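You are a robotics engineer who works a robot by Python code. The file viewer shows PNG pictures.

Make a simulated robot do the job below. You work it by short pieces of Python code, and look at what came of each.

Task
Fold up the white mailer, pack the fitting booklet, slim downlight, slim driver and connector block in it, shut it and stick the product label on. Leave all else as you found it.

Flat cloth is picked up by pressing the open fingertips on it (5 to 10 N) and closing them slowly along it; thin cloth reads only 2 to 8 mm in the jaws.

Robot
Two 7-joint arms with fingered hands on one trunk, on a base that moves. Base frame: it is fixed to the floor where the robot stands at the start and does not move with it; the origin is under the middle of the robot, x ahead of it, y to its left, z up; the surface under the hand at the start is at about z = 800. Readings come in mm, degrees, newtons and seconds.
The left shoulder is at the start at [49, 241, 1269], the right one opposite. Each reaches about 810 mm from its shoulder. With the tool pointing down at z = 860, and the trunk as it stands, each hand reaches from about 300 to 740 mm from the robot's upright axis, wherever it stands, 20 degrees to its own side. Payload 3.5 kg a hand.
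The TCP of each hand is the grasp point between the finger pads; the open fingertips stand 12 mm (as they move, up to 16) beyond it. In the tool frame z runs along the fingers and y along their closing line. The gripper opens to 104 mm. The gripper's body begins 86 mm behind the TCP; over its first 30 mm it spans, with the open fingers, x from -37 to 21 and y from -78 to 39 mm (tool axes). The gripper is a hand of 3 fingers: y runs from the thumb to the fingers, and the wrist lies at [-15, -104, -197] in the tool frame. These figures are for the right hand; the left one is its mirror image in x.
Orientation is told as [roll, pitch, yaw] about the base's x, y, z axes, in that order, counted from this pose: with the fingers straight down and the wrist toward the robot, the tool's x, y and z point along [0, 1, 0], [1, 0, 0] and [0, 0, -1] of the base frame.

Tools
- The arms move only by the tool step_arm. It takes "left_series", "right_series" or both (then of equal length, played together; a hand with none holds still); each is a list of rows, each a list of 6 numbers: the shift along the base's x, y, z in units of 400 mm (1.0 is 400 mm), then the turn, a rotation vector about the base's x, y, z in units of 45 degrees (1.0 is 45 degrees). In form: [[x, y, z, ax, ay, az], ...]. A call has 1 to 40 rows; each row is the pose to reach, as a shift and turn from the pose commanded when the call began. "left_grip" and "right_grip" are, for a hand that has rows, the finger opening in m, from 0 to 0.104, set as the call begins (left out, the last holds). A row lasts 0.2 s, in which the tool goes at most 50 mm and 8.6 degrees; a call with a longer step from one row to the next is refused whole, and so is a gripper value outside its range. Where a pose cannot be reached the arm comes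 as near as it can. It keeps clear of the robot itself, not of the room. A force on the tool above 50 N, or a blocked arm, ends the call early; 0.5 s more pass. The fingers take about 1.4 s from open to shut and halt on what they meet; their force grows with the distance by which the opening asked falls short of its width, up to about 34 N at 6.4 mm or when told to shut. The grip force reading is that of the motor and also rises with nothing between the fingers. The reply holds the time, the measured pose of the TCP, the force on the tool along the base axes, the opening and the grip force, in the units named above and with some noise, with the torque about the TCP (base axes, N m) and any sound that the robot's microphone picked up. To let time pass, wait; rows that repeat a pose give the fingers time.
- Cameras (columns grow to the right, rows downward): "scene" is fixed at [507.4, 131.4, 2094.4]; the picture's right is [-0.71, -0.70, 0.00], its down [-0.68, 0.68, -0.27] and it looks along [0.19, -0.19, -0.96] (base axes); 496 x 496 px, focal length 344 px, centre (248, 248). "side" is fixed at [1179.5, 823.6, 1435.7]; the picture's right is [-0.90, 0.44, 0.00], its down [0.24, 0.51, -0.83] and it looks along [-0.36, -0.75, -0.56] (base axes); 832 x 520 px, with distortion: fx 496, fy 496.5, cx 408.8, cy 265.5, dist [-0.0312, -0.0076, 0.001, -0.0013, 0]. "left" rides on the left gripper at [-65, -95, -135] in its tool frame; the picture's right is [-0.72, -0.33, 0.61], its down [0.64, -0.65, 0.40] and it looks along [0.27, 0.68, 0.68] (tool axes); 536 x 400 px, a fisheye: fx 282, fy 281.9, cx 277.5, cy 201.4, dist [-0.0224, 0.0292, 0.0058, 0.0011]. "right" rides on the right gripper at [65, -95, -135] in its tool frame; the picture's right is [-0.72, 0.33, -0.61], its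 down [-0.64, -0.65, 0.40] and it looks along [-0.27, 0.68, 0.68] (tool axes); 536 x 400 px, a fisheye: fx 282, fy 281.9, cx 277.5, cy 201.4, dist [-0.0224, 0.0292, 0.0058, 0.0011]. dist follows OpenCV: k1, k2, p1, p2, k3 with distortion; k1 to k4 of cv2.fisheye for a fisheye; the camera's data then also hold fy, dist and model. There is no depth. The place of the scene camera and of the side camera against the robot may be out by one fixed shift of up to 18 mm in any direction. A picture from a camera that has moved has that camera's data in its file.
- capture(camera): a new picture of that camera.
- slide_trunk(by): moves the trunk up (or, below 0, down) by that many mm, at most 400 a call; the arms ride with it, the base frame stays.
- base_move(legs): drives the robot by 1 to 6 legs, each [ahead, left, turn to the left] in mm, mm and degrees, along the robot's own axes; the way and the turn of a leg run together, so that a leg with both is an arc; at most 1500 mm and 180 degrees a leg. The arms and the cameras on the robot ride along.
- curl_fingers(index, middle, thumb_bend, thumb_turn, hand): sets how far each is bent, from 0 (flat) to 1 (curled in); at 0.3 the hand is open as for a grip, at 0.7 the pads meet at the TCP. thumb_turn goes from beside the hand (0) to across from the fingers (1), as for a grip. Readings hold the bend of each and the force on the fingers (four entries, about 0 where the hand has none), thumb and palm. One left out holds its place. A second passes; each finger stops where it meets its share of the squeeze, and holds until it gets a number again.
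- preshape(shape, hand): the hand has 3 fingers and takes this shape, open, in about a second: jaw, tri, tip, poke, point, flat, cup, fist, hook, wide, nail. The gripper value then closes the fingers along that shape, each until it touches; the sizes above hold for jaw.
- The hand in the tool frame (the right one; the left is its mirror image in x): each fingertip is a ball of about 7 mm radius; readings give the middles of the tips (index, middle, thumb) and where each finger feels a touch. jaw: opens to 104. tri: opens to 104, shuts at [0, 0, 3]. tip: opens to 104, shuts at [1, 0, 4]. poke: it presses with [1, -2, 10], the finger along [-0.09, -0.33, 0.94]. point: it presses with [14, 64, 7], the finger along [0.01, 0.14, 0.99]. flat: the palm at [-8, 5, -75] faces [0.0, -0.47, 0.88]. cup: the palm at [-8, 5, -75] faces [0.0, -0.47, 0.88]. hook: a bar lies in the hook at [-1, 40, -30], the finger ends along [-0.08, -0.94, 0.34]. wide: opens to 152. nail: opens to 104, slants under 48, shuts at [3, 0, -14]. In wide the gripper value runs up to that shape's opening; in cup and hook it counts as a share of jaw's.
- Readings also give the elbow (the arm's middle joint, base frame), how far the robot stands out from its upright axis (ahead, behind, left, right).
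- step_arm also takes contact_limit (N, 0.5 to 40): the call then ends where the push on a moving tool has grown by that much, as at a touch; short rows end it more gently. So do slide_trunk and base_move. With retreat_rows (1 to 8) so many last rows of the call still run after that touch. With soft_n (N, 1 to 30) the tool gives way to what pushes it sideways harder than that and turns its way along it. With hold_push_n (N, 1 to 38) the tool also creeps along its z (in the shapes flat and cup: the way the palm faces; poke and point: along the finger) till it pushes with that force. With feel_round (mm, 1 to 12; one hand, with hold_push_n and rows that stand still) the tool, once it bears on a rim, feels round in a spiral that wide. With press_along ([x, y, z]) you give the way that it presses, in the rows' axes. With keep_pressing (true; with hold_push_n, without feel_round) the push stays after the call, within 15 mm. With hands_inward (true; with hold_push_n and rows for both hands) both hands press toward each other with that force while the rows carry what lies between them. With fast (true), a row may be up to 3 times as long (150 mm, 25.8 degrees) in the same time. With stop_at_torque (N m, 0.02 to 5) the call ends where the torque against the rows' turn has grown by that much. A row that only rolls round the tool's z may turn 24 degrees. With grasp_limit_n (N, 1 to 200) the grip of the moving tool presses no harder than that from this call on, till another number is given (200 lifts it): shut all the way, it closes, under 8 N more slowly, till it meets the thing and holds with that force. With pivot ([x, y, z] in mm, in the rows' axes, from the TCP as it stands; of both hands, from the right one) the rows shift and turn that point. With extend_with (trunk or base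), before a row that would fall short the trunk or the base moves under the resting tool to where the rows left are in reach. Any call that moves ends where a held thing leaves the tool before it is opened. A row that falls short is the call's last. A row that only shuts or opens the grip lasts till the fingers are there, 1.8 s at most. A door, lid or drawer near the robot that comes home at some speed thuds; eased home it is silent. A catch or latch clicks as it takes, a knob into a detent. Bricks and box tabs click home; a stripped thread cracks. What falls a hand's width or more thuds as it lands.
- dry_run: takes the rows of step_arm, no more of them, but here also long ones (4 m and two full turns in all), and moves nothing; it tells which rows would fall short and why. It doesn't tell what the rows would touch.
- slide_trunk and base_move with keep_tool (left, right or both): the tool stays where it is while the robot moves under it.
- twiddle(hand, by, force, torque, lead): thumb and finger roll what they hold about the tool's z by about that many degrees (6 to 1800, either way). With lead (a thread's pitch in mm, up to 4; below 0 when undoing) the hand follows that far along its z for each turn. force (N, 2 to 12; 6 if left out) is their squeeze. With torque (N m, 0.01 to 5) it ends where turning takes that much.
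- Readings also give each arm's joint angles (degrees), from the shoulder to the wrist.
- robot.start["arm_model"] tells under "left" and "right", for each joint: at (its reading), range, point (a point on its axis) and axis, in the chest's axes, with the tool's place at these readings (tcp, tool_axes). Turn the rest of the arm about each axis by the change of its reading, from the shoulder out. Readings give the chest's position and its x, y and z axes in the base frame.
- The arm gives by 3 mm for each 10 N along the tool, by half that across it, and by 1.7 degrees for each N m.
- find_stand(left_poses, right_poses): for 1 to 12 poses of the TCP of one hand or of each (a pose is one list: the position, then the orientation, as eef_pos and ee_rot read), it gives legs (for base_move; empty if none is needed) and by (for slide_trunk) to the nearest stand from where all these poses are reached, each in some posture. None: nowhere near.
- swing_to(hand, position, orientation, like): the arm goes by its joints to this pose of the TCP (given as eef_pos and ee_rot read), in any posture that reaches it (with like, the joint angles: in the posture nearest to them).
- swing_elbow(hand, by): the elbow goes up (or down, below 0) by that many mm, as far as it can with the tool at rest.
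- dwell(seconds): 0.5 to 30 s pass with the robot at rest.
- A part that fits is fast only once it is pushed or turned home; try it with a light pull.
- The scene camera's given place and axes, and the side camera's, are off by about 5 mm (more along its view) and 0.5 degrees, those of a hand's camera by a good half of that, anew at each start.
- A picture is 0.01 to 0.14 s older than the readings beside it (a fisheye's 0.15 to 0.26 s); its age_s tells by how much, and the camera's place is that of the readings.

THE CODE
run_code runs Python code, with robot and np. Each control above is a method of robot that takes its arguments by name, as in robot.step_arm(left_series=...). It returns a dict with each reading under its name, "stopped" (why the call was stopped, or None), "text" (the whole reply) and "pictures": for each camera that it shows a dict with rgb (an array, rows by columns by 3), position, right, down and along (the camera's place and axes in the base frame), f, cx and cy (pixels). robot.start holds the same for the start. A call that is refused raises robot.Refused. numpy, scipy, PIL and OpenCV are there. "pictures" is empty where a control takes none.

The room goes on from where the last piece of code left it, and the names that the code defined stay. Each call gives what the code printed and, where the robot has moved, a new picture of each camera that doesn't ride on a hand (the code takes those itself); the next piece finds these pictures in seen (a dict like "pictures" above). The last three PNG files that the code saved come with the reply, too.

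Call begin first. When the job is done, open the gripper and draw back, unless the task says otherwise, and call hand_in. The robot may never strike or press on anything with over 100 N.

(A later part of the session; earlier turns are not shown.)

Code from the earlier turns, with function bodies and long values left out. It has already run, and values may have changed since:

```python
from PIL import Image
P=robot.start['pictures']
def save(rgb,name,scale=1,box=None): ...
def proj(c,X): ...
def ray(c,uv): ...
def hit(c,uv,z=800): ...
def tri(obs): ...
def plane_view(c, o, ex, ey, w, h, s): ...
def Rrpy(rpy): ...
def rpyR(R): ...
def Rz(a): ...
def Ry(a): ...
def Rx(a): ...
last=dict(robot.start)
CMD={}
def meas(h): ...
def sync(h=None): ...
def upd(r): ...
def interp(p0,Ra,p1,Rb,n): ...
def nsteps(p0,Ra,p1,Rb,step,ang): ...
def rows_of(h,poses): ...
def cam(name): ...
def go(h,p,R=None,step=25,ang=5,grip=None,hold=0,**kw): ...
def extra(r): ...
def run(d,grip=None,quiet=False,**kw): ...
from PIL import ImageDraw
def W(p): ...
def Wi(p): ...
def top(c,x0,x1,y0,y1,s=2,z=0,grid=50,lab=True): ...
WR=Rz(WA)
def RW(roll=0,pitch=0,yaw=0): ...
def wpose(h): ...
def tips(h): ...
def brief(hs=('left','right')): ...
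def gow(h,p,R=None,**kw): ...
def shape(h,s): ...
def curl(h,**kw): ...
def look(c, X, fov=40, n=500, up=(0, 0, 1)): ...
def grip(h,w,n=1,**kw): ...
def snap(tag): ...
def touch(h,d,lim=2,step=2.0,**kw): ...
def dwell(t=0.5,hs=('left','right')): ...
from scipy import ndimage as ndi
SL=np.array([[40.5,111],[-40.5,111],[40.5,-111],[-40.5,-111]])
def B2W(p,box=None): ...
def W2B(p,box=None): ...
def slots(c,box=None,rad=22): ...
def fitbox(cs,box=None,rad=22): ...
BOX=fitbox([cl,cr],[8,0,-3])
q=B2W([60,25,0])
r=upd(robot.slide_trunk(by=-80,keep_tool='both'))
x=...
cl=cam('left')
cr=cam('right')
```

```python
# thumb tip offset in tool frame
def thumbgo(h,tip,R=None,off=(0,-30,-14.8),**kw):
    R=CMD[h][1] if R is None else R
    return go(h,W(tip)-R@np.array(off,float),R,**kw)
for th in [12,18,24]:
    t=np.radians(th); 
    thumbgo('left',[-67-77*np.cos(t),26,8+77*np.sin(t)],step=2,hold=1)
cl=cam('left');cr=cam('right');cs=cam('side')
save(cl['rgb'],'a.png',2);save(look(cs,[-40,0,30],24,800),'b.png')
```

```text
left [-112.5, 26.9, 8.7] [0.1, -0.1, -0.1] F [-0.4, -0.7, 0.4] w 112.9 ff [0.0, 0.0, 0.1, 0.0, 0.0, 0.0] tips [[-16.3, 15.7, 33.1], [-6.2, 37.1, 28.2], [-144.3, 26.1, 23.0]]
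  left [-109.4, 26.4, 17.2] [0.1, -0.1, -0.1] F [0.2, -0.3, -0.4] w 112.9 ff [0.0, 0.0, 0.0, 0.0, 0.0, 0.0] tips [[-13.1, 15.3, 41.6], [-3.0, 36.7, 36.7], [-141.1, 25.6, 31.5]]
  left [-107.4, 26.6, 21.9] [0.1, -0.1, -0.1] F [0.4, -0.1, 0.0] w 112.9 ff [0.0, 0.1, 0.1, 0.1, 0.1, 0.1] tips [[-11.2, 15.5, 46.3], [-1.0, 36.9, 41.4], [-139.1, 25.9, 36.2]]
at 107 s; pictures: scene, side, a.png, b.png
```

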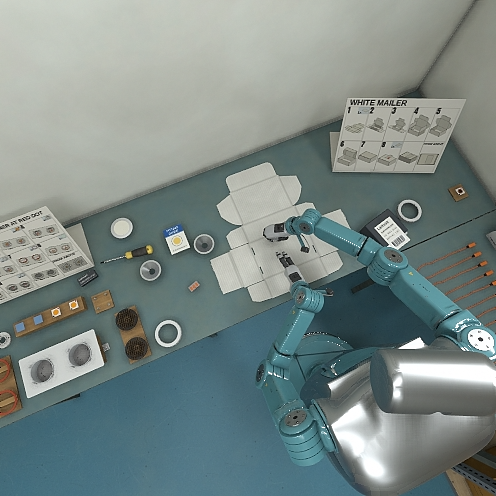

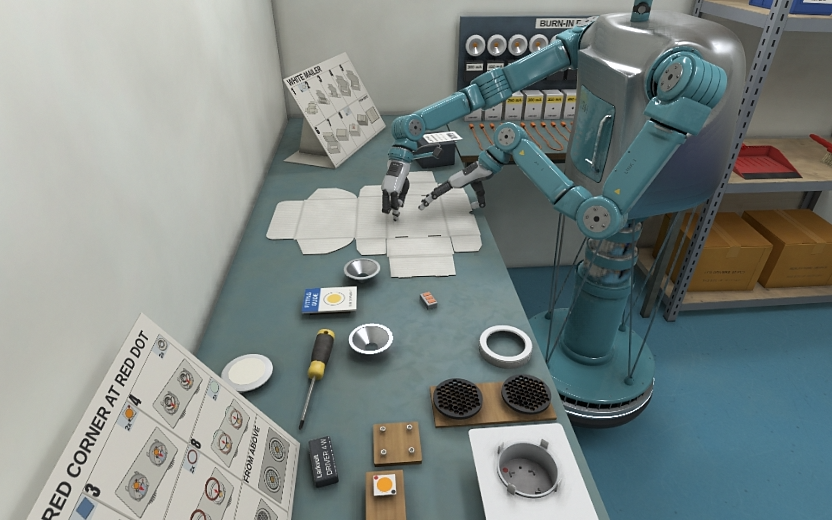

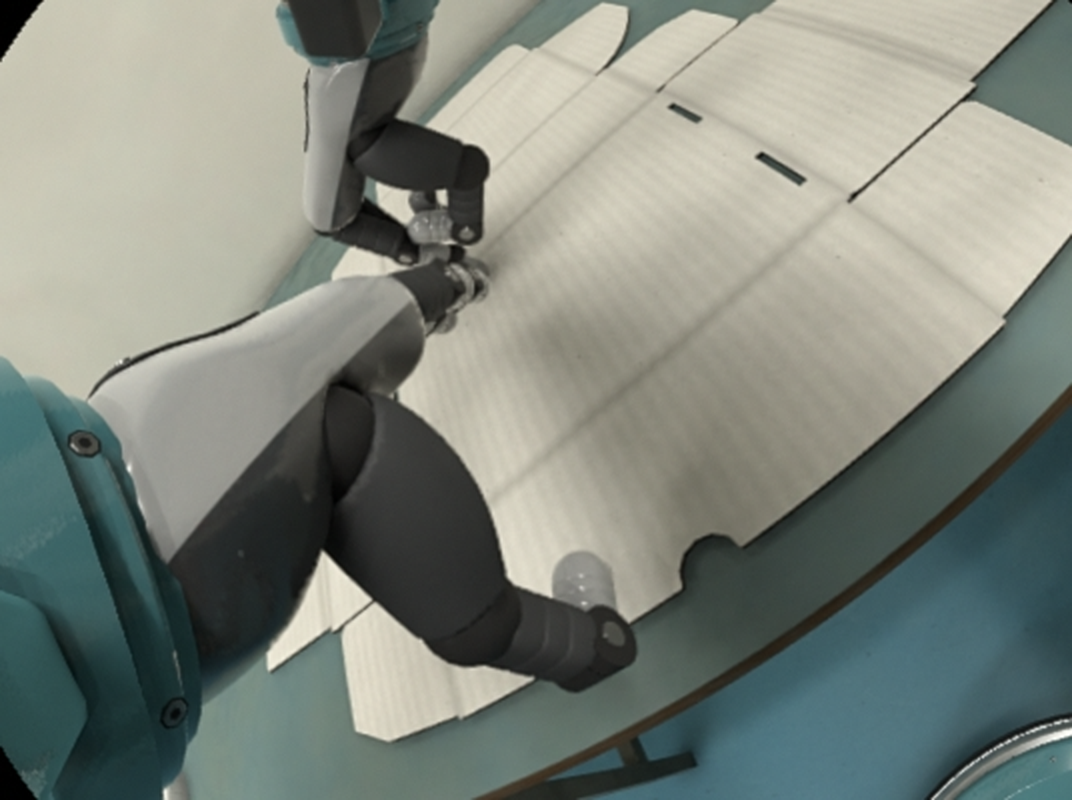

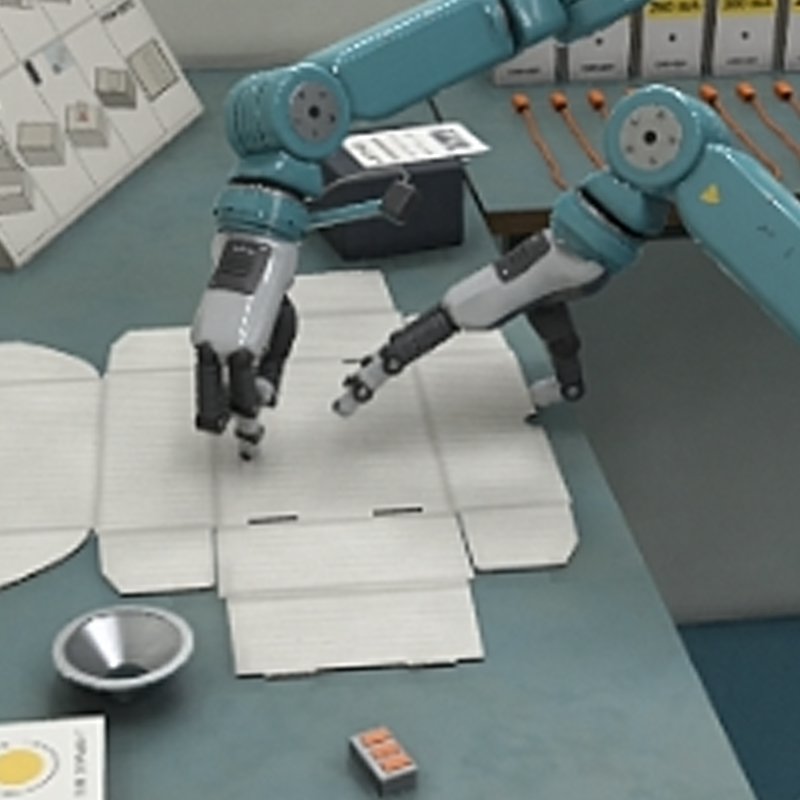

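```python
gow('left',[-150,140,70],RW(0,0,0))
gow('right',[60,22,30],step=10)
gow('right',[-20,-5,25],RW(0,0,60)); gow('right',[-20,-5,9],step=3,hold=2)
gow('right',[-85,-3,9],step=5,hold=2)
gow('right',[-85,-3,40],step=8)
cl=cam('left');cr=cam('right')
BOX=fitbox([cl,cr],[-55,0,-1]); print(BOX)
save(top(cl,-250,200,-320,320,1.6),'a.png')
```

```text
left [-148.6, 140.0, 69.0] [0.1, -0.1, -0.1] F [0.3, -0.4, -0.5] w 112.8 ff [0.0, 0.0, 0.0, 0.0, 0.0, 0.0] tips [[-52.4, 128.9, 93.4], [-42.3, 150.3, 88.5], [-180.4, 139.2, 83.3]]
  right [60.1, 24.1, 29.3] [0.1, 0.0, 60.4] F [0.8, 0.2, 0.4] w 0.1 ff [0.1, 0.0, 0.1, 0.0, 0.0, 0.0] tips [[58.7, 26.2, 26.1], [65.5, 16.7, 75.7], [53.2, 24.2, 70.4]]
  right [-19.5, -2.2, 25.0] [0.0, -0.1, 60.1] F [0.3, -0.1, -0.3] w 0.1 ff [0.1, 0.0, 0.0, 0.1, 0.1, 0.0] tips [[-22.3, -0.5, 21.9], [-14.2, -9.7, 71.4], [-26.5, -2.1, 66.1]]
  right [-18.3, -1.1, 13.4] [0.2, -0.3, 60.1] F [-0.1, 1.4, 5.7] w 0.1 ff [5.2, 0.0, 0.0, 0.0, 0.0, 0.0] tips [[-22.4, -2.1, 11.5], [-13.0, -8.9, 59.8], [-25.1, -1.9, 55.2]]
  right [-81.1, -2.9, 14.3] [-0.1, -0.6, 59.8] F [3.1, -0.8, 8.3] w 0.1 ff [9.4, 0.0, 0.1, 0.0, 0.0, 0.1] tips [[-81.0, 1.2, 10.1], [-76.2, -10.7, 60.7], [-88.4, -2.1, 55.7]]
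  right [-84.5, -2.8, 41.0] [0.0, 0.0, 60.1] F [-0.4, 0.2, 0.2] w 0.1 ff [0.1, 0.0, 0.0, 0.0, 0.0, 0.1] tips [[-85.6, -1.2, 38.0], [-79.2, -10.2, 87.4], [-91.5, -1.8, 82.4]]
[]
None
at 117 s; pictures: scene, side, a.png
```

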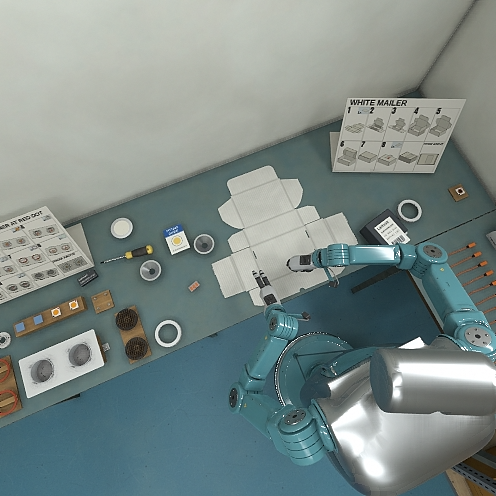

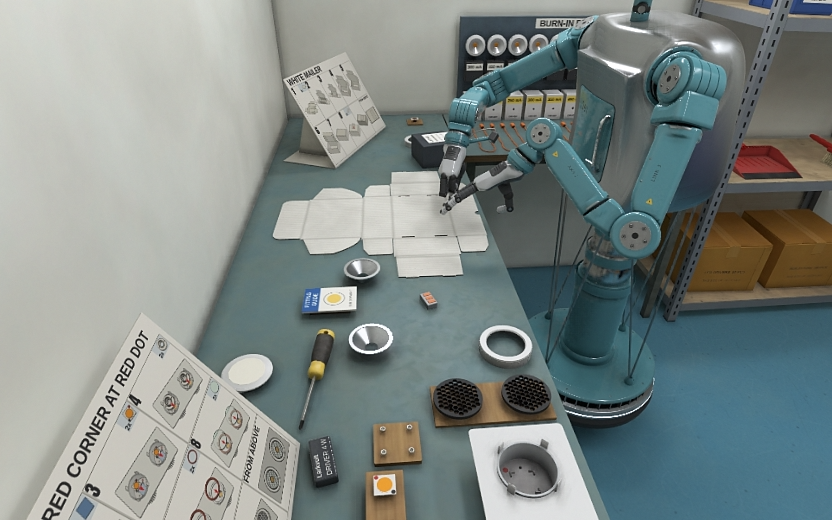

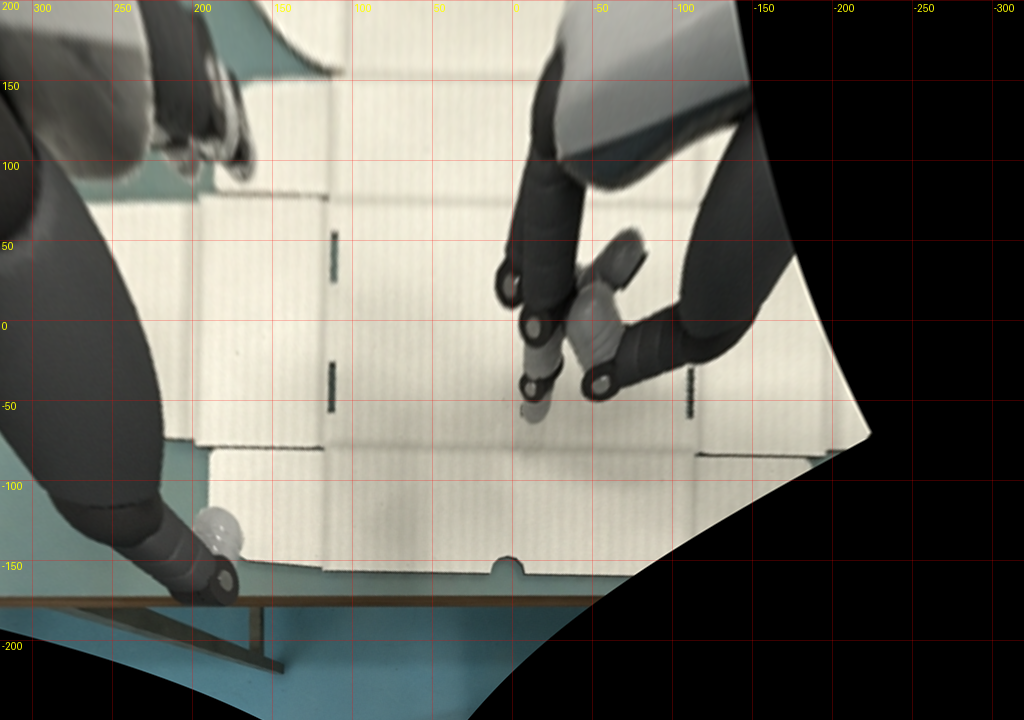

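```python
BOX=fitbox([cl,cr],[-3,0,-1]); print(BOX)
Rh=RW(0,-22,55)
gow('right',[-20,-3,30],Rh); gow('right',[-20,-3,8],step=3,hold=2)
gow('right',[-78,-1,8],step=5,hold=2)
gow('right',[-78,-1,40],step=8)
cl=cam('left');cr=cam('right')
b=fitbox([cl,cr],[-55,0,-1]); print(b)
save(top(cl,-250,200,-320,320,1.6),'a.png')
```

```text
[(0, [36.8, 111.2]), (1, [-44.2, 112.5]), (3, [-47.9, -109.5]), (1, [-41.8, 114.6]), (2, [36.0, -113.1])]
[-4.49440517  0.8161994  -0.95185524]
  right [-18.9, -4.6, 30.7] [-0.1, -21.7, 55.2] F [0.1, -0.6, -0.9] w 0.1 ff [0.1, 0.1, 0.0, 0.1, 0.0, 0.1] tips [[-19.3, -2.0, 28.2], [-24.0, -26.3, 72.4], [-34.5, -15.3, 68.2]]
  right [-19.8, -2.8, 11.9] [-0.1, -22.1, 55.2] F [-0.7, -1.6, 5.2] w 0.1 ff [4.4, 0.0, 0.0, 0.0, 0.1, 0.0] tips [[-21.0, -1.6, 9.0], [-25.0, -24.7, 53.5], [-35.6, -13.8, 49.3]]
  right [-74.4, -1.9, 12.4] [-0.1, -22.2, 55.2] F [2.2, -0.0, 5.8] w 0.1 ff [5.1, 0.0, 0.0, 0.0, 0.0, 0.0] tips [[-77.4, -1.8, 9.8], [-79.6, -23.9, 53.9], [-90.5, -14.2, 48.6]]
  right [-77.2, -1.5, 39.4] [-0.2, -21.7, 55.2] F [0.1, 0.1, -0.1] w 0.1 ff [0.0, 0.1, 0.0, 0.1, 0.0, 0.0] tips [[-78.3, 0.4, 37.1], [-82.3, -23.2, 81.1], [-92.4, -12.8, 76.2]]
[]
None
at 125 s; pictures: scene, side, a.png
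```

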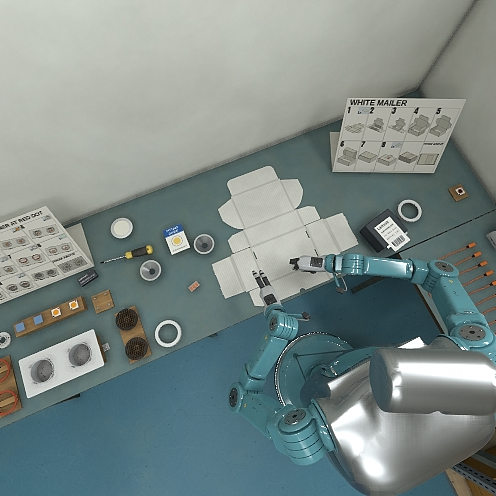

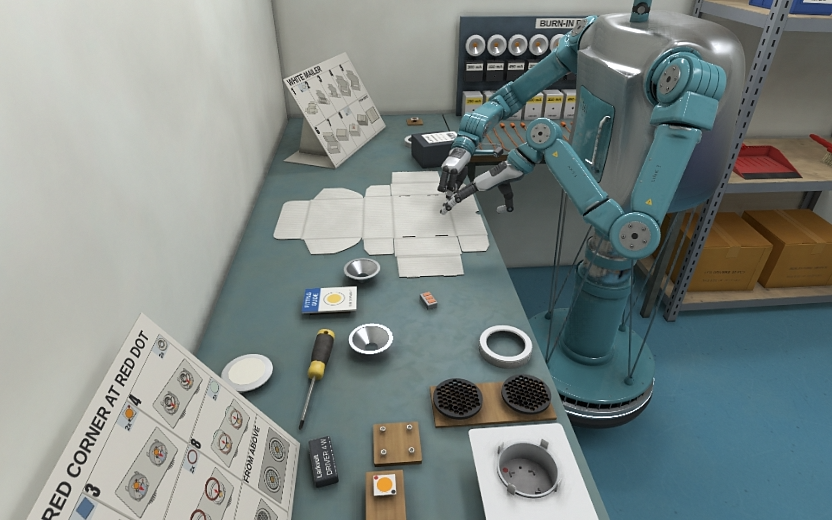

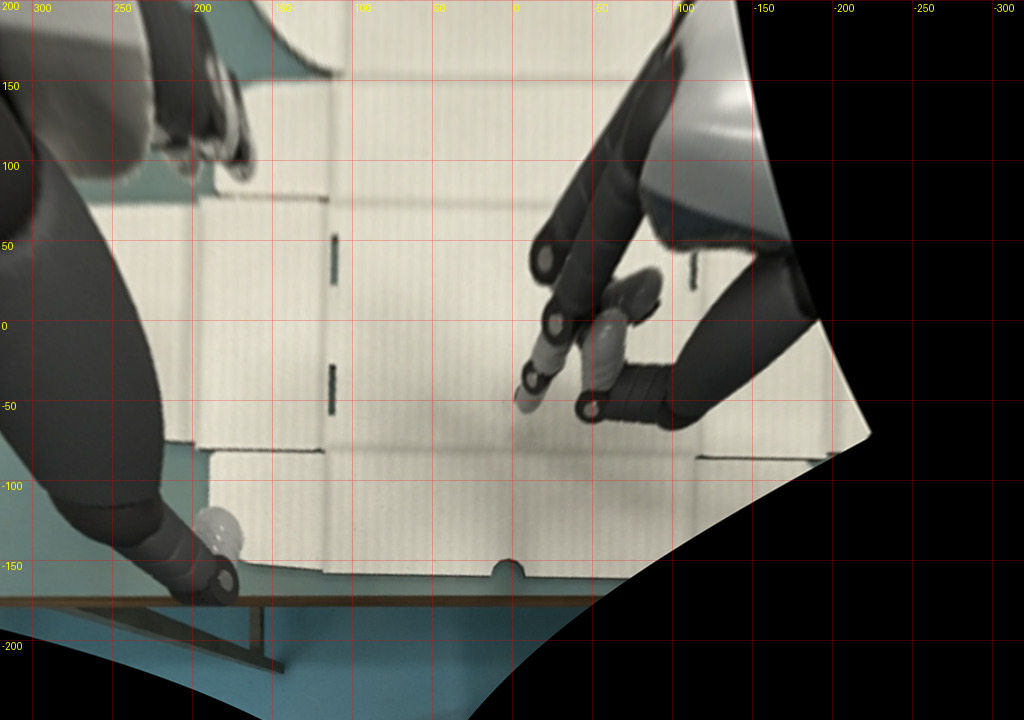

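```python
def tipgo(h,tip,R=None,i=0,**kw):
    R=CMD[h][1] if R is None else R
    return go(h,W(tip)-R@np.array(last[h+'_fingertips'][i]),R,**kw)
gow('right',[-40,-180,90],RW(0,-10,30))
tipgo('left',[-10,10,30],RW(0,12,-15),i=1)
tipgo('left',[-10,10,4],i=1,step=3,hold=2)
tipgo('left',[-40,10,4],i=1,step=5,hold=0)
tipgo('left',[-40,10,30],i=1,step=8)
cl=cam('left');cr=cam('right')
b=fitbox([cl,cr],[-20,0,-1],rad=30); print(b)
```

```text
right [-37.4, -181.1, 88.8] [0.1, -10.0, 29.9] F [0.2, 0.3, 0.2] w 0.1 ff [0.0, 0.1, 0.1, 0.0, 0.0, 0.0] tips [[-38.0, -179.1, 86.3], [-43.5, -194.2, 133.8], [-49.0, -181.0, 128.5]]
  left [-118.2, 27.3, 33.5] [0.1, 12.1, -14.9] F [-0.2, -0.3, 0.3] w 112.8 ff [0.1, 0.0, 0.1, 0.1, 0.0, 0.0] tips [[-25.1, -8.8, 37.1], [-11.1, 9.6, 30.1], [-145.5, 33.7, 54.2]]
  left [-117.6, 29.0, 6.7] [0.2, 11.0, -14.8] F [-1.0, 0.1, 1.3] w 112.8 ff [0.0, 1.5, 0.1, 0.0, 0.0, 0.1] tips [[-24.5, -6.9, 12.1], [-6.9, 11.1, 7.9], [-145.3, 35.5, 26.9]]
  left [-148.9, 28.5, 6.5] [0.2, 11.1, -14.8] F [-0.1, 0.2, 3.7] w 112.9 ff [0.0, 3.5, 0.0, 0.0, 0.1, 0.0] tips [[-56.0, -7.7, 12.3], [-39.5, 10.2, 8.5], [-176.5, 34.9, 26.7]]
  left [-148.5, 28.8, 30.1] [0.1, 12.0, -14.7] F [0.3, 0.1, -0.3] w 112.9 ff [0.1, 0.1, 0.0, 0.1, 0.0, 0.1] tips [[-55.4, -7.3, 34.4], [-41.5, 11.9, 28.0], [-175.8, 35.1, 50.8]]
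[(2, [29.2, -114.1]), (3, [-53.4, -112.7]), (0, [25.7, 111.8]), (2, [22.5, -111.1]), (3, [-57.8, -110.1])]
[-14.79433968  -0.65253902  -0.05893748]
at 135 s; pictures: scene, side
```

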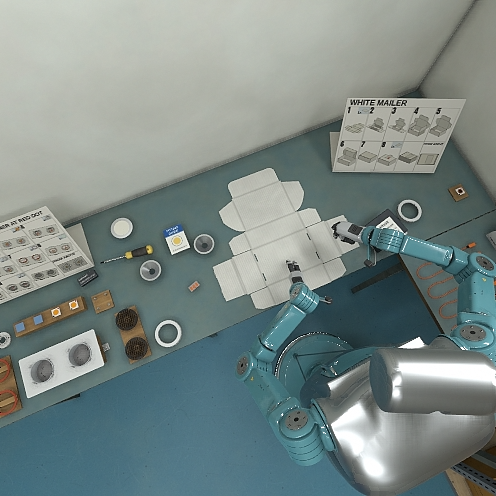

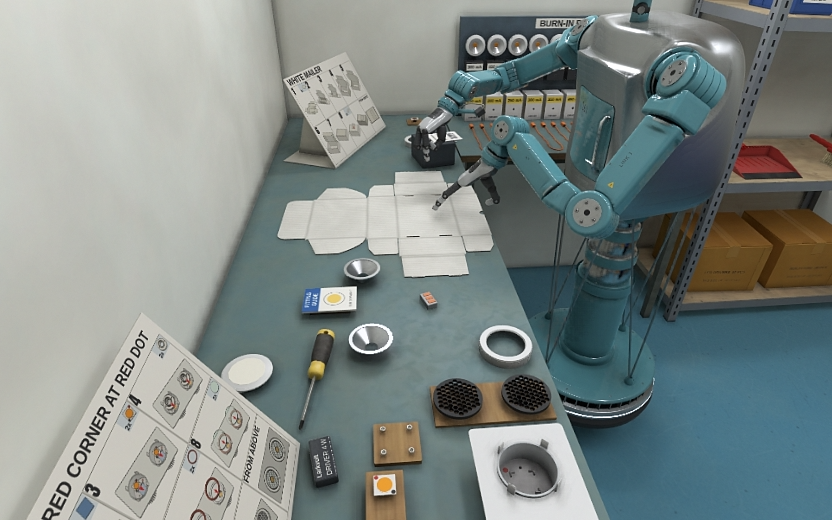

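```python
BOX=b
def path(h,wps,step=25,ang=5,start=None):
    p0,Ra=CMD[h] if start is None else start; out=[]
    for p,R in wps:
        p=W(p); R=Ra if R is None else R
        out+=interp(p0,Ra,p,R,nsteps(p0,Ra,p,R,step,ang)); p0,Ra=p,R
    return out
def go2(L,Rr,step=25,ang=5,hold=0,**kw):
    # L,Rr: (p,R) in the work frame
    d={}; n=1
    for h,(p,R) in (('left',L),('right',Rr)):
        R=CMD[h][1] if R is None else R; d[h]=(W(p),R); n=max(n,nsteps(*CMD[h],W(p),R,step,ang))
    return run({h:interp(*CMD[h],*d[h],n)+[d[h]]*hold for h in d},**kw)
gow('left',[-100,100,70],RW(0,0,-10)); shape('left','poke')
go2(([72,228,45],RW(0,-5,-10)),([72,-228,45],RW(0,-5,10)))
go2(([72,228,16],None),([72,-228,16],None),step=10)
go2(([72,228,8.5],None),([72,-228,8.5],None),step=2,hold=1)
go2(([18,228,8.5],None),([18,-228,8.5],None),step=4,hold=1)
go2(([24,228,60],None),([24,-228,60],None),step=10)
cl=cam('left');cr=cam('right')
b=fitbox([cl,cr],[-55,0,0],rad=30); print(b)
```

```text
left [-99.3, 99.5, 67.3] [0.0, 0.0, -9.7] F [-0.3, 0.7, 0.3] w 112.9 ff [0.1, 0.1, 0.0, 0.0, 0.0, 0.1] tips [[-6.4, 72.3, 92.1], [7.3, 92.5, 86.9], [-130.7, 104.1, 81.7]]
  left [70.3, 224.4, 42.0] [0.1, -4.7, -10.1] F [0.0, 0.8, -0.7] w 0.0 ff [0.1, 0.0, 0.1, 0.0, 0.1, 0.1] tips [[69.8, 222.5, 39.3], [63.7, 234.1, 88.7], [63.3, 219.8, 82.2]]
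  right [72.2, -230.7, 46.6] [0.3, -4.8, 10.0] F [-0.0, 0.3, 0.5] w 0.1 ff [0.0, 0.0, 0.0, 0.0, 0.1, 0.0] tips [[72.1, -228.7, 44.1], [66.2, -240.5, 92.5], [64.9, -226.2, 87.0]]
  left [72.0, 228.1, 13.2] [0.2, -4.8, -10.1] F [0.5, 0.3, 0.8] w 0.0 ff [0.0, 0.0, 0.0, 0.1, 0.1, 0.0] tips [[71.6, 226.2, 10.5], [65.4, 237.8, 59.9], [65.0, 223.4, 53.4]]
  right [73.4, -227.1, 16.3] [0.4, -4.8, 10.0] F [-0.3, -0.0, -0.4] w 0.1 ff [0.0, 0.0, 0.0, 0.1, 0.0, 0.1] tips [[73.3, -225.1, 13.8], [67.4, -237.0, 62.2], [66.1, -222.7, 56.7]]
  left [73.1, 228.1, 9.4] [0.1, -5.1, -10.1] F [0.1, -0.4, 5.3] w 0.0 ff [5.3, 0.0, 0.1, 0.0, 0.0, 0.0] tips [[72.7, 226.2, 6.7], [66.2, 237.9, 56.0], [65.9, 223.5, 49.6]]
  right [74.6, -227.9, 10.5] [0.1, -5.0, 10.1] F [0.7, -0.2, 5.5] w 0.1 ff [5.1, 0.0, 0.1, 0.0, 0.0, 0.0] tips [[74.4, -225.8, 8.0], [68.3, -237.5, 56.4], [67.1, -223.3, 50.9]]
  left [17.8, 228.9, 7.4] [0.1, -5.0, -10.2] F [-0.3, -1.1, 2.6] w 0.0 ff [2.1, 0.1, 0.0, 0.0, 0.0, 0.1] tips [[9.0, 226.8, 6.8], [11.0, 238.7, 54.1], [10.7, 224.4, 47.6]]
  right [18.4, -228.4, 10.9] [0.1, -5.0, 10.1] F [2.4, 0.7, 4.2] w 0.1 ff [4.2, 0.0, 0.0, 0.0, 0.0, 0.0] tips [[19.7, -226.0, 8.5], [12.2, -238.0, 56.8], [10.9, -223.8, 51.3]]
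  left [24.1, 228.4, 58.6] [0.1, -5.0, -10.1] F [0.4, -0.8, -0.5] w 0.0 ff [0.0, 0.0, 0.0, 0.0, 0.0, 0.1] tips [[21.9, 225.8, 56.5], [17.3, 238.2, 105.3], [16.9, 223.8, 98.8]]
  right [24.3, -227.5, 60.7] [-0.1, -4.7, 10.0] F [-0.2, 0.5, 0.3] w 0.1 ff [0.1, 0.1, 0.1, 0.0, 0.0, 0.0] tips [[25.5, -225.2, 57.3], [18.3, -236.9, 106.6], [17.0, -222.8, 101.1]]
[(0, [-22.0, 108.3]), (2, [-17.9, -113.9])]
[-60.4442225   -3.51111549   1.04920649]
at 147 s; pictures: scene, side
```

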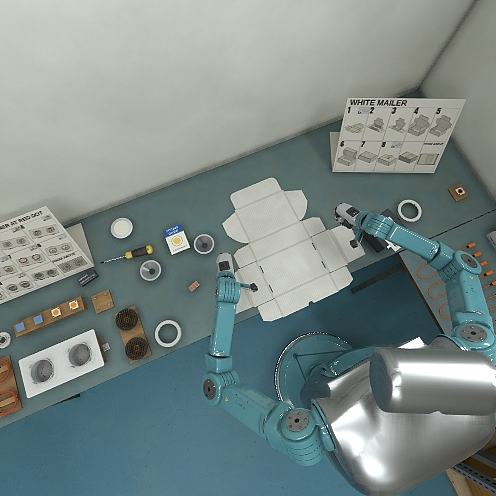

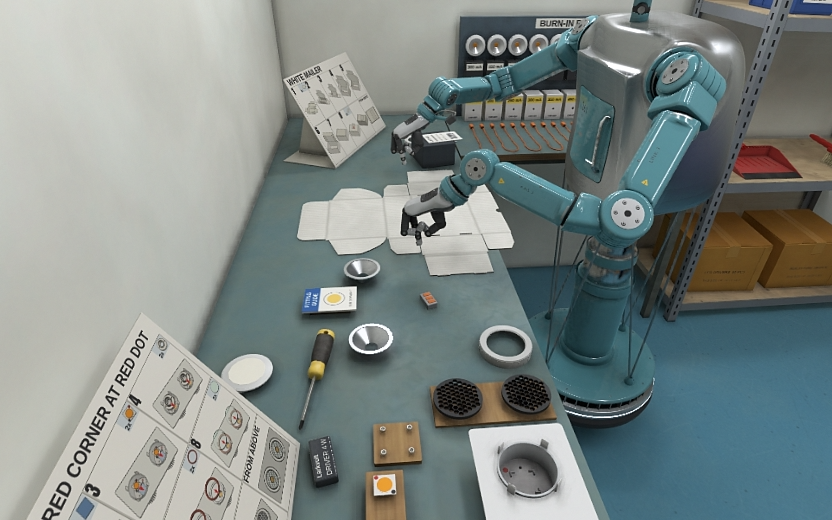

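```python
BOX=b
go2(([-20,150,110],RW(0,0,0)),([-20,-120,110],RW(0,0,30)))
r=upd(robot.base_move(legs=[[-60,5,-1]])); extra(r); sync(); print(Wi([*last['robot x, y, heading'][:2],800]),last['robot x, y, heading'])
def spatula(h):
    shape(h,'nail'); grip(h,45)
    for i in range(3): curl(h,index=0.0,middle=0.0)
    print(last[h+'_fingertips'])
spatula('left')
def RB(roll=0,pitch=0,yaw=0): return RW(roll,pitch,yaw+BOX[2])
gow('right',B2W([0,-45,40]),RB(0,-5,60)); gow('right',B2W([0,-45,18]),step=10); gow('right',B2W([0,-45,7]),step=3,hold=1)
tipgo('left',B2W([-172,65,50]),RB(0,-12,0),i=2)
tipgo('left',B2W([-172,65,-12]),i=2,step=10)
tipgo('left',B2W([-143,65,-12]),i=2,step=6,hold=1)
cl=cam('left');cs=cam('side')
save(cl['rgb'],'a.png',1.5);save(look(cs,[-100,0,30],24,700),'b.png')
```

```text
left [-21.6, 148.7, 108.9] [0.1, 0.1, 0.1] F [-0.8, 0.4, -0.3] w 0.0 ff [0.0, 0.1, 0.0, 0.0, 0.0, 0.0] tips [[-23.4, 145.8, 107.0], [-25.8, 157.1, 156.1], [-24.2, 142.9, 149.5]]
  right [-18.8, -119.2, 110.6] [0.0, -0.2, 29.9] F [0.4, 0.1, -0.1] w 0.1 ff [0.0, 0.1, 0.0, 0.0, 0.1, 0.1] tips [[-18.7, -116.7, 107.1], [-18.1, -128.4, 157.0], [-24.5, -115.6, 151.4]]
[-625.39755319   -3.47003801    0.        ] [58.0, 9.4, -21.5]
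[[-11.4, 95.6, -23.8], [10.8, 105.5, -18.9], [-0.6, -30.3, -14.3]]
  right [-60.6, -50.2, 39.9] [-0.4, -5.0, 61.0] F [-0.3, -0.4, 1.1] w 0.1 ff [0.0, 0.0, 0.0, 0.1, 0.0, 0.0] tips [[-61.7, -47.8, 36.5], [-57.4, -61.0, 85.8], [-69.2, -53.0, 80.2]]
  right [-61.6, -50.3, 19.7] [-0.4, -5.1, 61.0] F [0.4, 0.5, -1.0] w 0.1 ff [0.1, 0.0, 0.0, 0.1, 0.0, 0.2] tips [[-62.6, -47.9, 16.3], [-58.4, -61.1, 65.6], [-70.2, -53.1, 60.0]]
  right [-61.2, -47.7, 13.6] [-0.4, -5.4, 61.0] F [-0.1, 1.5, 7.4] w 0.1 ff [8.4, 0.1, 0.0, 0.0, 0.0, 0.0] tips [[-62.9, -48.0, 11.5], [-58.2, -58.7, 59.5], [-69.9, -50.6, 53.9]]
  left [-202.0, 58.5, 41.7] [0.3, -12.1, 0.7] F [0.1, 0.2, -0.2] w 112.2 ff [0.1, 0.0, 0.0, 0.0, 0.1, 0.0] tips [[-113.4, 48.1, 85.0], [-102.5, 71.2, 83.9], [-234.6, 57.5, 49.3]]
  left [-201.3, 58.8, -18.3] [0.3, -12.0, 0.7] F [-0.1, 0.3, 0.4] w 112.2 ff [0.1, 0.0, 0.0, 0.0, 0.0, 0.1] tips [[-112.5, 48.4, 24.8], [-101.7, 71.5, 23.7], [-233.9, 57.8, -10.6]]
  left [-172.7, 61.4, -19.7] [0.3, -12.0, 0.7] F [-0.1, 0.3, 0.2] w 112.3 ff [0.1, 0.0, 0.0, 0.0, 0.6, 0.0] tips [[-84.0, 51.0, 23.4], [-73.1, 74.0, 22.3], [-205.3, 60.4, -12.0]]
at 167 s; pictures: scene, side, a.png, b.png
```

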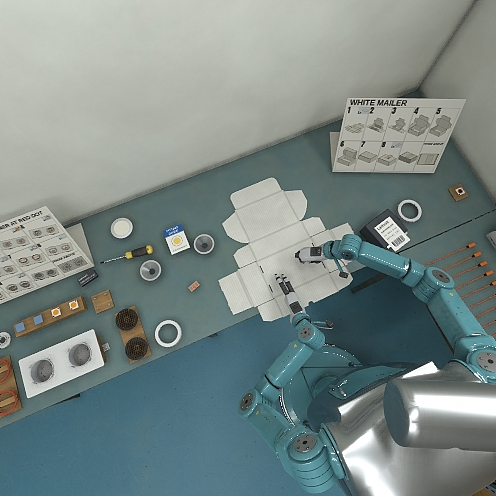

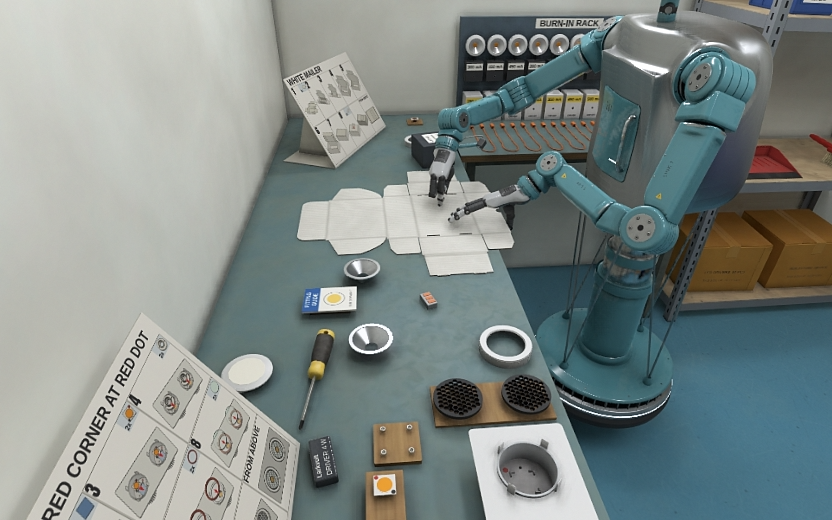

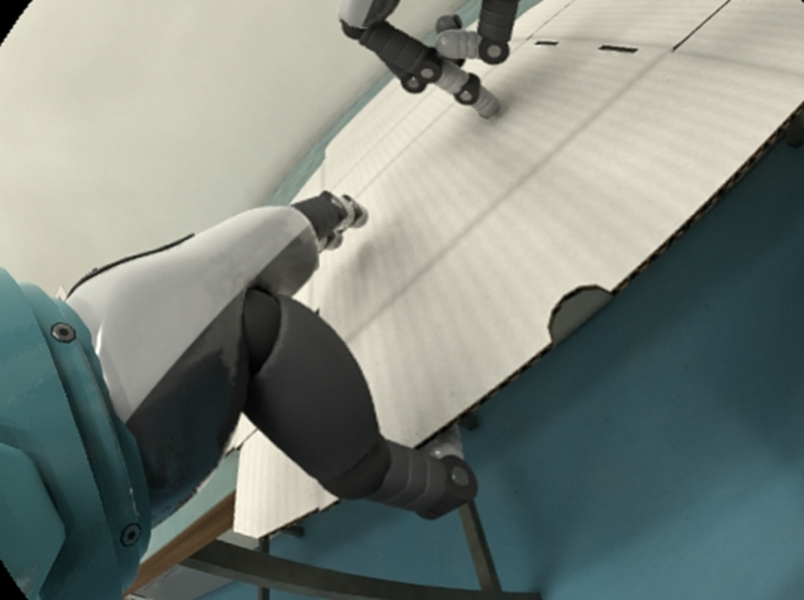

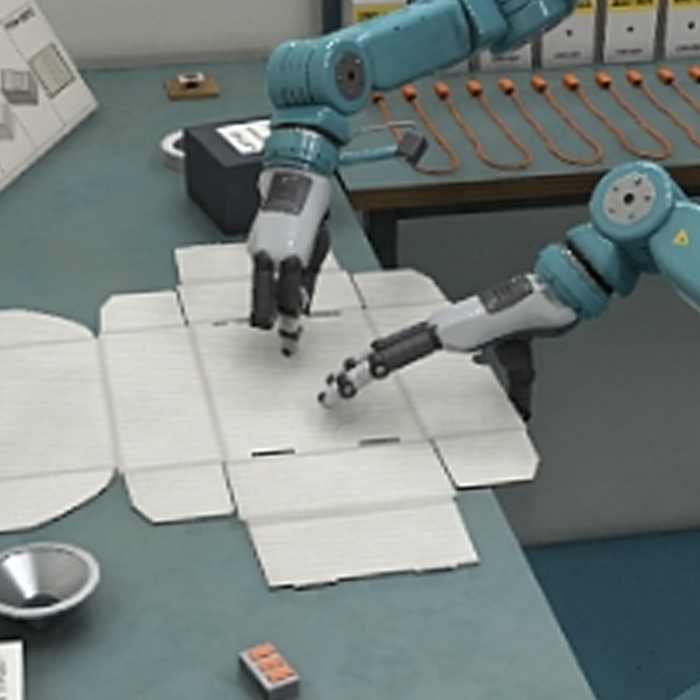

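```python
def frontpt(th,r=62,y=65,gap=8):
    t=np.radians(th); return B2W([-77-r*np.cos(t)-gap*np.sin(t),y,1+r*np.sin(t)-gap*np.cos(t)])
def tippath(h,pts,R=None,i=0,step=6,ang=5):
    R=CMD[h][1] if R is None else R
    off=R@np.array(last[h+'_fingertips'][i]); 
    return path(h,[(Wi(W(p)-off),R) for p in pts],step=step,ang=ang)
prev=0
for th in [10,20,30,45,60,75,90]:
    run({'left':tippath('left',[frontpt(a,64) for a in np.linspace(prev,th,4)[1:]],i=2)},quiet=True); prev=th
    print(th,last['left_finger forces'][4],(np.array(last['left_ft_force'])@WR).round(1),last['right_finger forces'][0])
a1=look(cam('side'),[-100,0,30],24,600)
for th in [80,70,60,50,40]:
    run({'left':tippath('left',[frontpt(a,64) for a in np.linspace(prev,th,3)[1:]],i=2)},quiet=True); prev=th
    print(th,last['left_finger forces'][4],(np.array(last['left_ft_force'])@WR).round(1),last['right_finger forces'][0])
cl=cam('left');cs=cam('side')
save(cl['rgb'],'a.png',1.5);save(np.hstack([a1,look(cs,[-100,0,30],24,600)]),'b.png')
```

```text
10 2.9 [-0.4  0.4 -1.6] 10.2
20 4.2 [-0.7  1.1 -4. ] 10.5
30 4.7 [-2.  -0.6 -4.1] 10.0
45 5.2 [-3.2  1.9 -3.6] 10.7
60 4.8 [-2.8  2.9 -5. ] 10.8
75 4.2 [-2.5  1.8 -3.8] 9.0
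90 3.8 [-3.4  1.8 -2.6] 7.4
80 1.4 [-0.1 -0.1 -1. ] 3.8
70 0.7 [-1.2  0.2 -0.3] 3.5
60 0.0 [ 0.5 -0.  -0.6] 4.3
50 0.0 [-1.1  0.3 -0.3] 4.7
40 0.0 [ 0.9  1.3 -0.8] 4.6
at 180 s; pictures: scene, side, a.png, b.png
```

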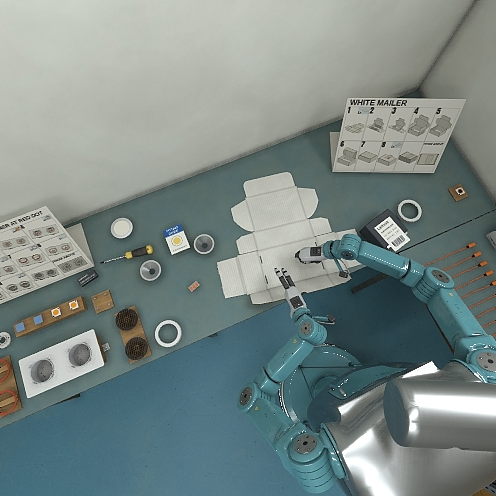

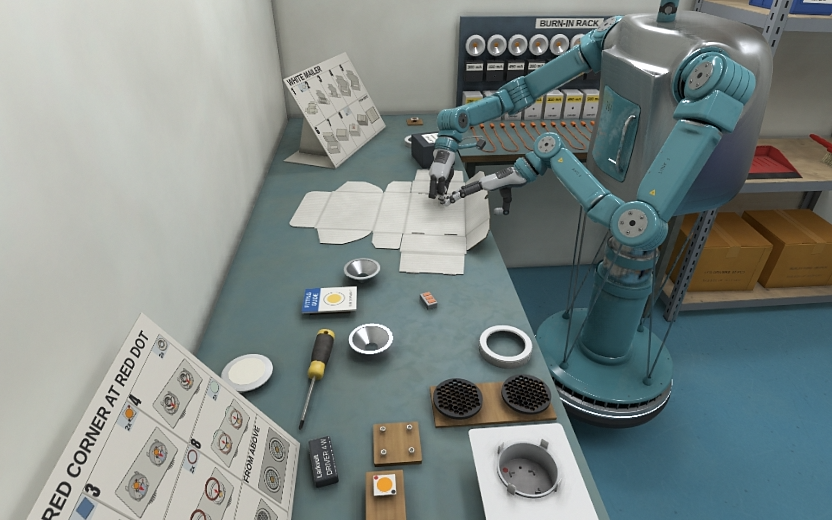

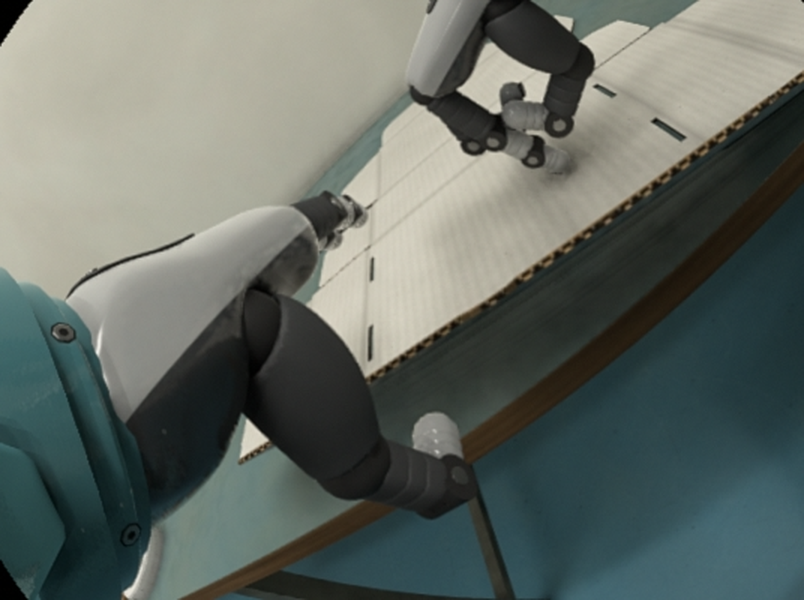

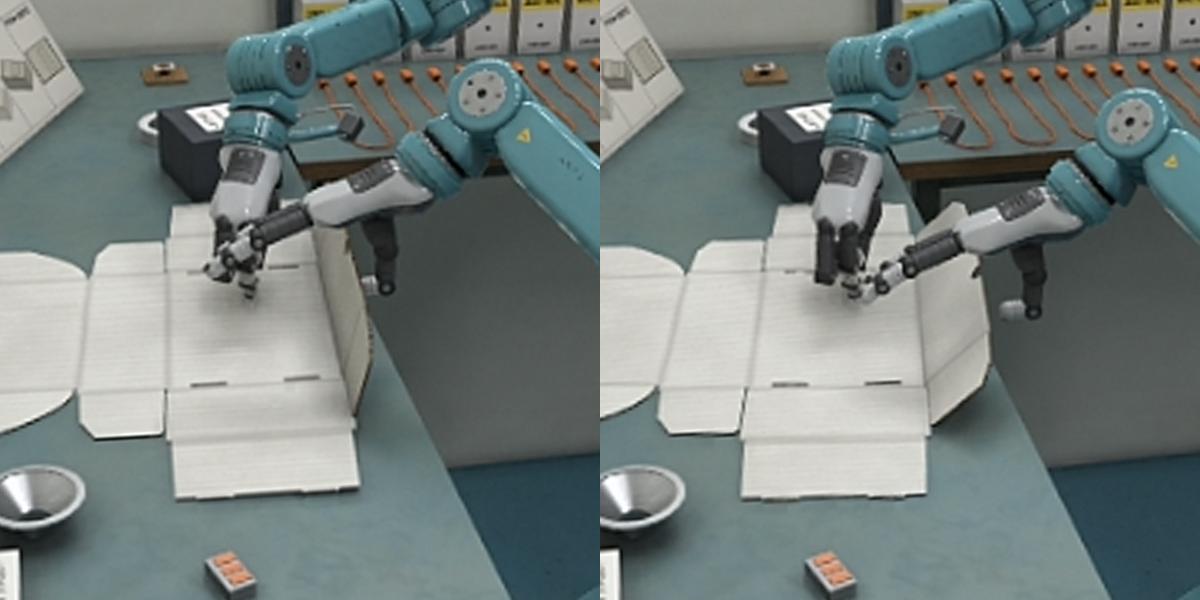

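```python
gow('left',Wi(CMD['left'][0])+[-15,20,60],step=15)
gow('right',Wi(CMD['right'][0])+[0,0,110],step=15)
ST=dict(F=50,B=0,FL=0,FR=0,BL=0,BR=0,SL=0,SR=0,PL=0,PR=0,IL=0,IR=0,L=0,DL=0,DR=0,T=0)
def Tm(R=np.eye(3),t=(0,0,0)):
    M=np.eye(4);M[:3,:3]=R;M[:3,3]=t;return M
def frames(st,box):
    # each panel frame: x outward from its hinge, y along the hinge, z the inner face
    def ch(P,o,az,a): return P@Tm(Rz(az),o)@Tm(Ry(-a))
    f={'floor':Tm(Rz(box[2]),[box[0],box[1],1.5])}
    f['F']=ch(f['floor'],[-76.7,0,0],180,st['F']); f['B']=ch(f['floor'],[76.7,0,0],0,st['B'])
    f['FL']=ch(f['F'],[0,-113.3,0],-90,st['FL']); f['FR']=ch(f['F'],[0,113.3,0],90,st['FR'])
    f['BL']=ch(f['B'],[0,113.3,0],90,st['BL']); f['BR']=ch(f['B'],[0,-113.3,0],-90,st['BR'])
    for s,k in ((1,'L'),(-1,'R')):
        f['S'+k]=ch(f['floor'],[0,s*116.2,0],90*s,st['S'+k]); f['P'+k]=ch(f['S'+k],[79.5,0,0],0,st['P'+k]); f['I'+k]=ch(f['P'+k],[6.5,0,0],0,st['I'+k])
    f['L']=ch(f['B'],[77.5,0,0],0,st['L']); f['T']=ch(f['L'],[150,0,0],0,st['T'])
    f['DL']=ch(f['L'],[0,106,0],90,st['DL']); f['DR']=ch(f['L'],[0,-106,0],-90,st['DR'])
    return f
ear=np.array([[0,2],[74,3],[74,59],[49,72],[0,76]],float); dust=np.array([[0,2],[15,6],[35,20],[52,40],[69,68],[69,120],[0,143]],float)
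POLY={'floor':[[-76.7,-116.2],[76.7,-116.2],[76.7,116.2],[-76.7,116.2]],'F':[[0,-114.5],[78,-114.5],[78,114.5],[0,114.5]],'B':[[0,-114],[77.5,-114],[77.5,114],[0,114]],
 'FL':ear,'FR':ear*[1,-1],'BL':ear*[1,-1],'BR':ear,'L':[[0,-106],[150,-106],[150,106],[0,106]],'T':[[0,-102],[58,-102],[69,-97],[74,-86],[74,86],[69,97],[58,102],[0,102]],'DL':dust*[1,-1],'DR':dust}
for k in 'LR':
    POLY['S'+k]=[[0,-78.5],[79.5,-78.5],[79.5,78.5],[0,78.5]]; POLY['P'+k]=[[0,-73.5],[6.5,-73.5],[6.5,73.5],[0,73.5]]; POLY['I'+k]=[[0,-73.5],[75.5,-72],[75.5,72],[0,73.5]]
POLY={k:np.array(v,float) for k,v in POLY.items()}
def ppt(k,xy,st=None,box=None,z=0):
    f=frames(ST if st is None else st,BOX if box is None else box)[k]; return (f@[xy[0],xy[1],z,1])[:3]
def polys(st=None,box=None):
    f=frames(ST if st is None else st,BOX if box is None else box)
    return {k:(np.c_[v,np.zeros(len(v)),np.ones(len(v))]@f[k].T)[:,:3] for k,v in POLY.items()}
def vcam(c,X,fov=40,n=600,up=(0,0,1)):
    p=np.asarray(c['position']); d=W(X)-p; d/=np.linalg.norm(d)
    r=np.cross(d,WR@np.array(up,float)); r/=np.linalg.norm(r); dn=np.cross(d,r); f=n/2/np.tan(np.radians(fov/2))
    im=plane_view(c,p+d*f-r*n/2-dn*n/2,r,dn,n,n,1)
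    return dict(position=p,right=r,down=dn,along=d,f=f,cx=n/2,cy=n/2,rgb=im)
def over(c,s=1,st=None,box=None,only=None):
    I=Image.fromarray(np.asarray(c['rgb']).astype(np.uint8)); I=I.resize((int(I.width*s),int(I.height*s)),Image.LANCZOS); d=ImageDraw.Draw(I,'RGBA')
    for k,P_ in polys(st,box).items():
        if only and k not in only: continue
        for a,b in zip(P_,np.roll(P_,-1,0)):
            U=(proj(c,W(np.linspace(a,b,8)))+.5)*s-.5
            if U.min()>-3000: d.line([tuple(u) for u in U],fill=(255,0,0,150))
    return np.array(I)
# calibrate the fixed cameras' shift from the start pictures (flat blank)
cl=cam('left');cr=cam('right');cs=cam('side');cc=cam('scene')
b=fitbox([cl,cr],[-50,-5,-10],rad=30); print(b)
if b is not None: BOX=b
save(over(cl,2),'a.png'); 
st0={k:0 for k in ST}
save(np.hstack([over(vcam(P['side'],[90,0,0],36,700),1,st0,[0,0,0]),over(vcam(P['scene'],[90,0,0],30,700,(1,0,0)),1,st0,[0,0,0])]),'b.png')
```

```text
left [-175.4, 78.6, 89.7] [0.3, -12.0, 0.7] F [0.6, 0.0, -0.2] w 112.2 ff [0.0, 0.0, 0.1, 0.0, 0.0, 0.1] tips [[-86.7, 68.2, 132.8], [-75.8, 91.3, 131.7], [-208.5, 77.3, 97.8]]
  right [-61.4, -49.0, 116.7] [-0.2, -5.0, 61.3] F [-0.0, 0.6, -0.2] w 0.1 ff [0.0, 0.0, 0.1, 0.0, 0.1, 0.0] tips [[-63.0, -47.7, 113.4], [-58.1, -59.7, 162.6], [-69.9, -51.8, 157.1]]
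[(0, [13.6, 96.7]), (1, [-65.9, 109.4]), (2, [-21.6, -123.8]), (3, [-101.5, -110.8]), (0, [11.6, 95.7]), (1, [-67.9, 108.8]), (2, [-24.2, -123.6]), (3, [-103.1, -110.8])]
[-44.8743952   -7.30615936  -9.16249485]
at 183 s; pictures: scene, side, a.png, b.png
```

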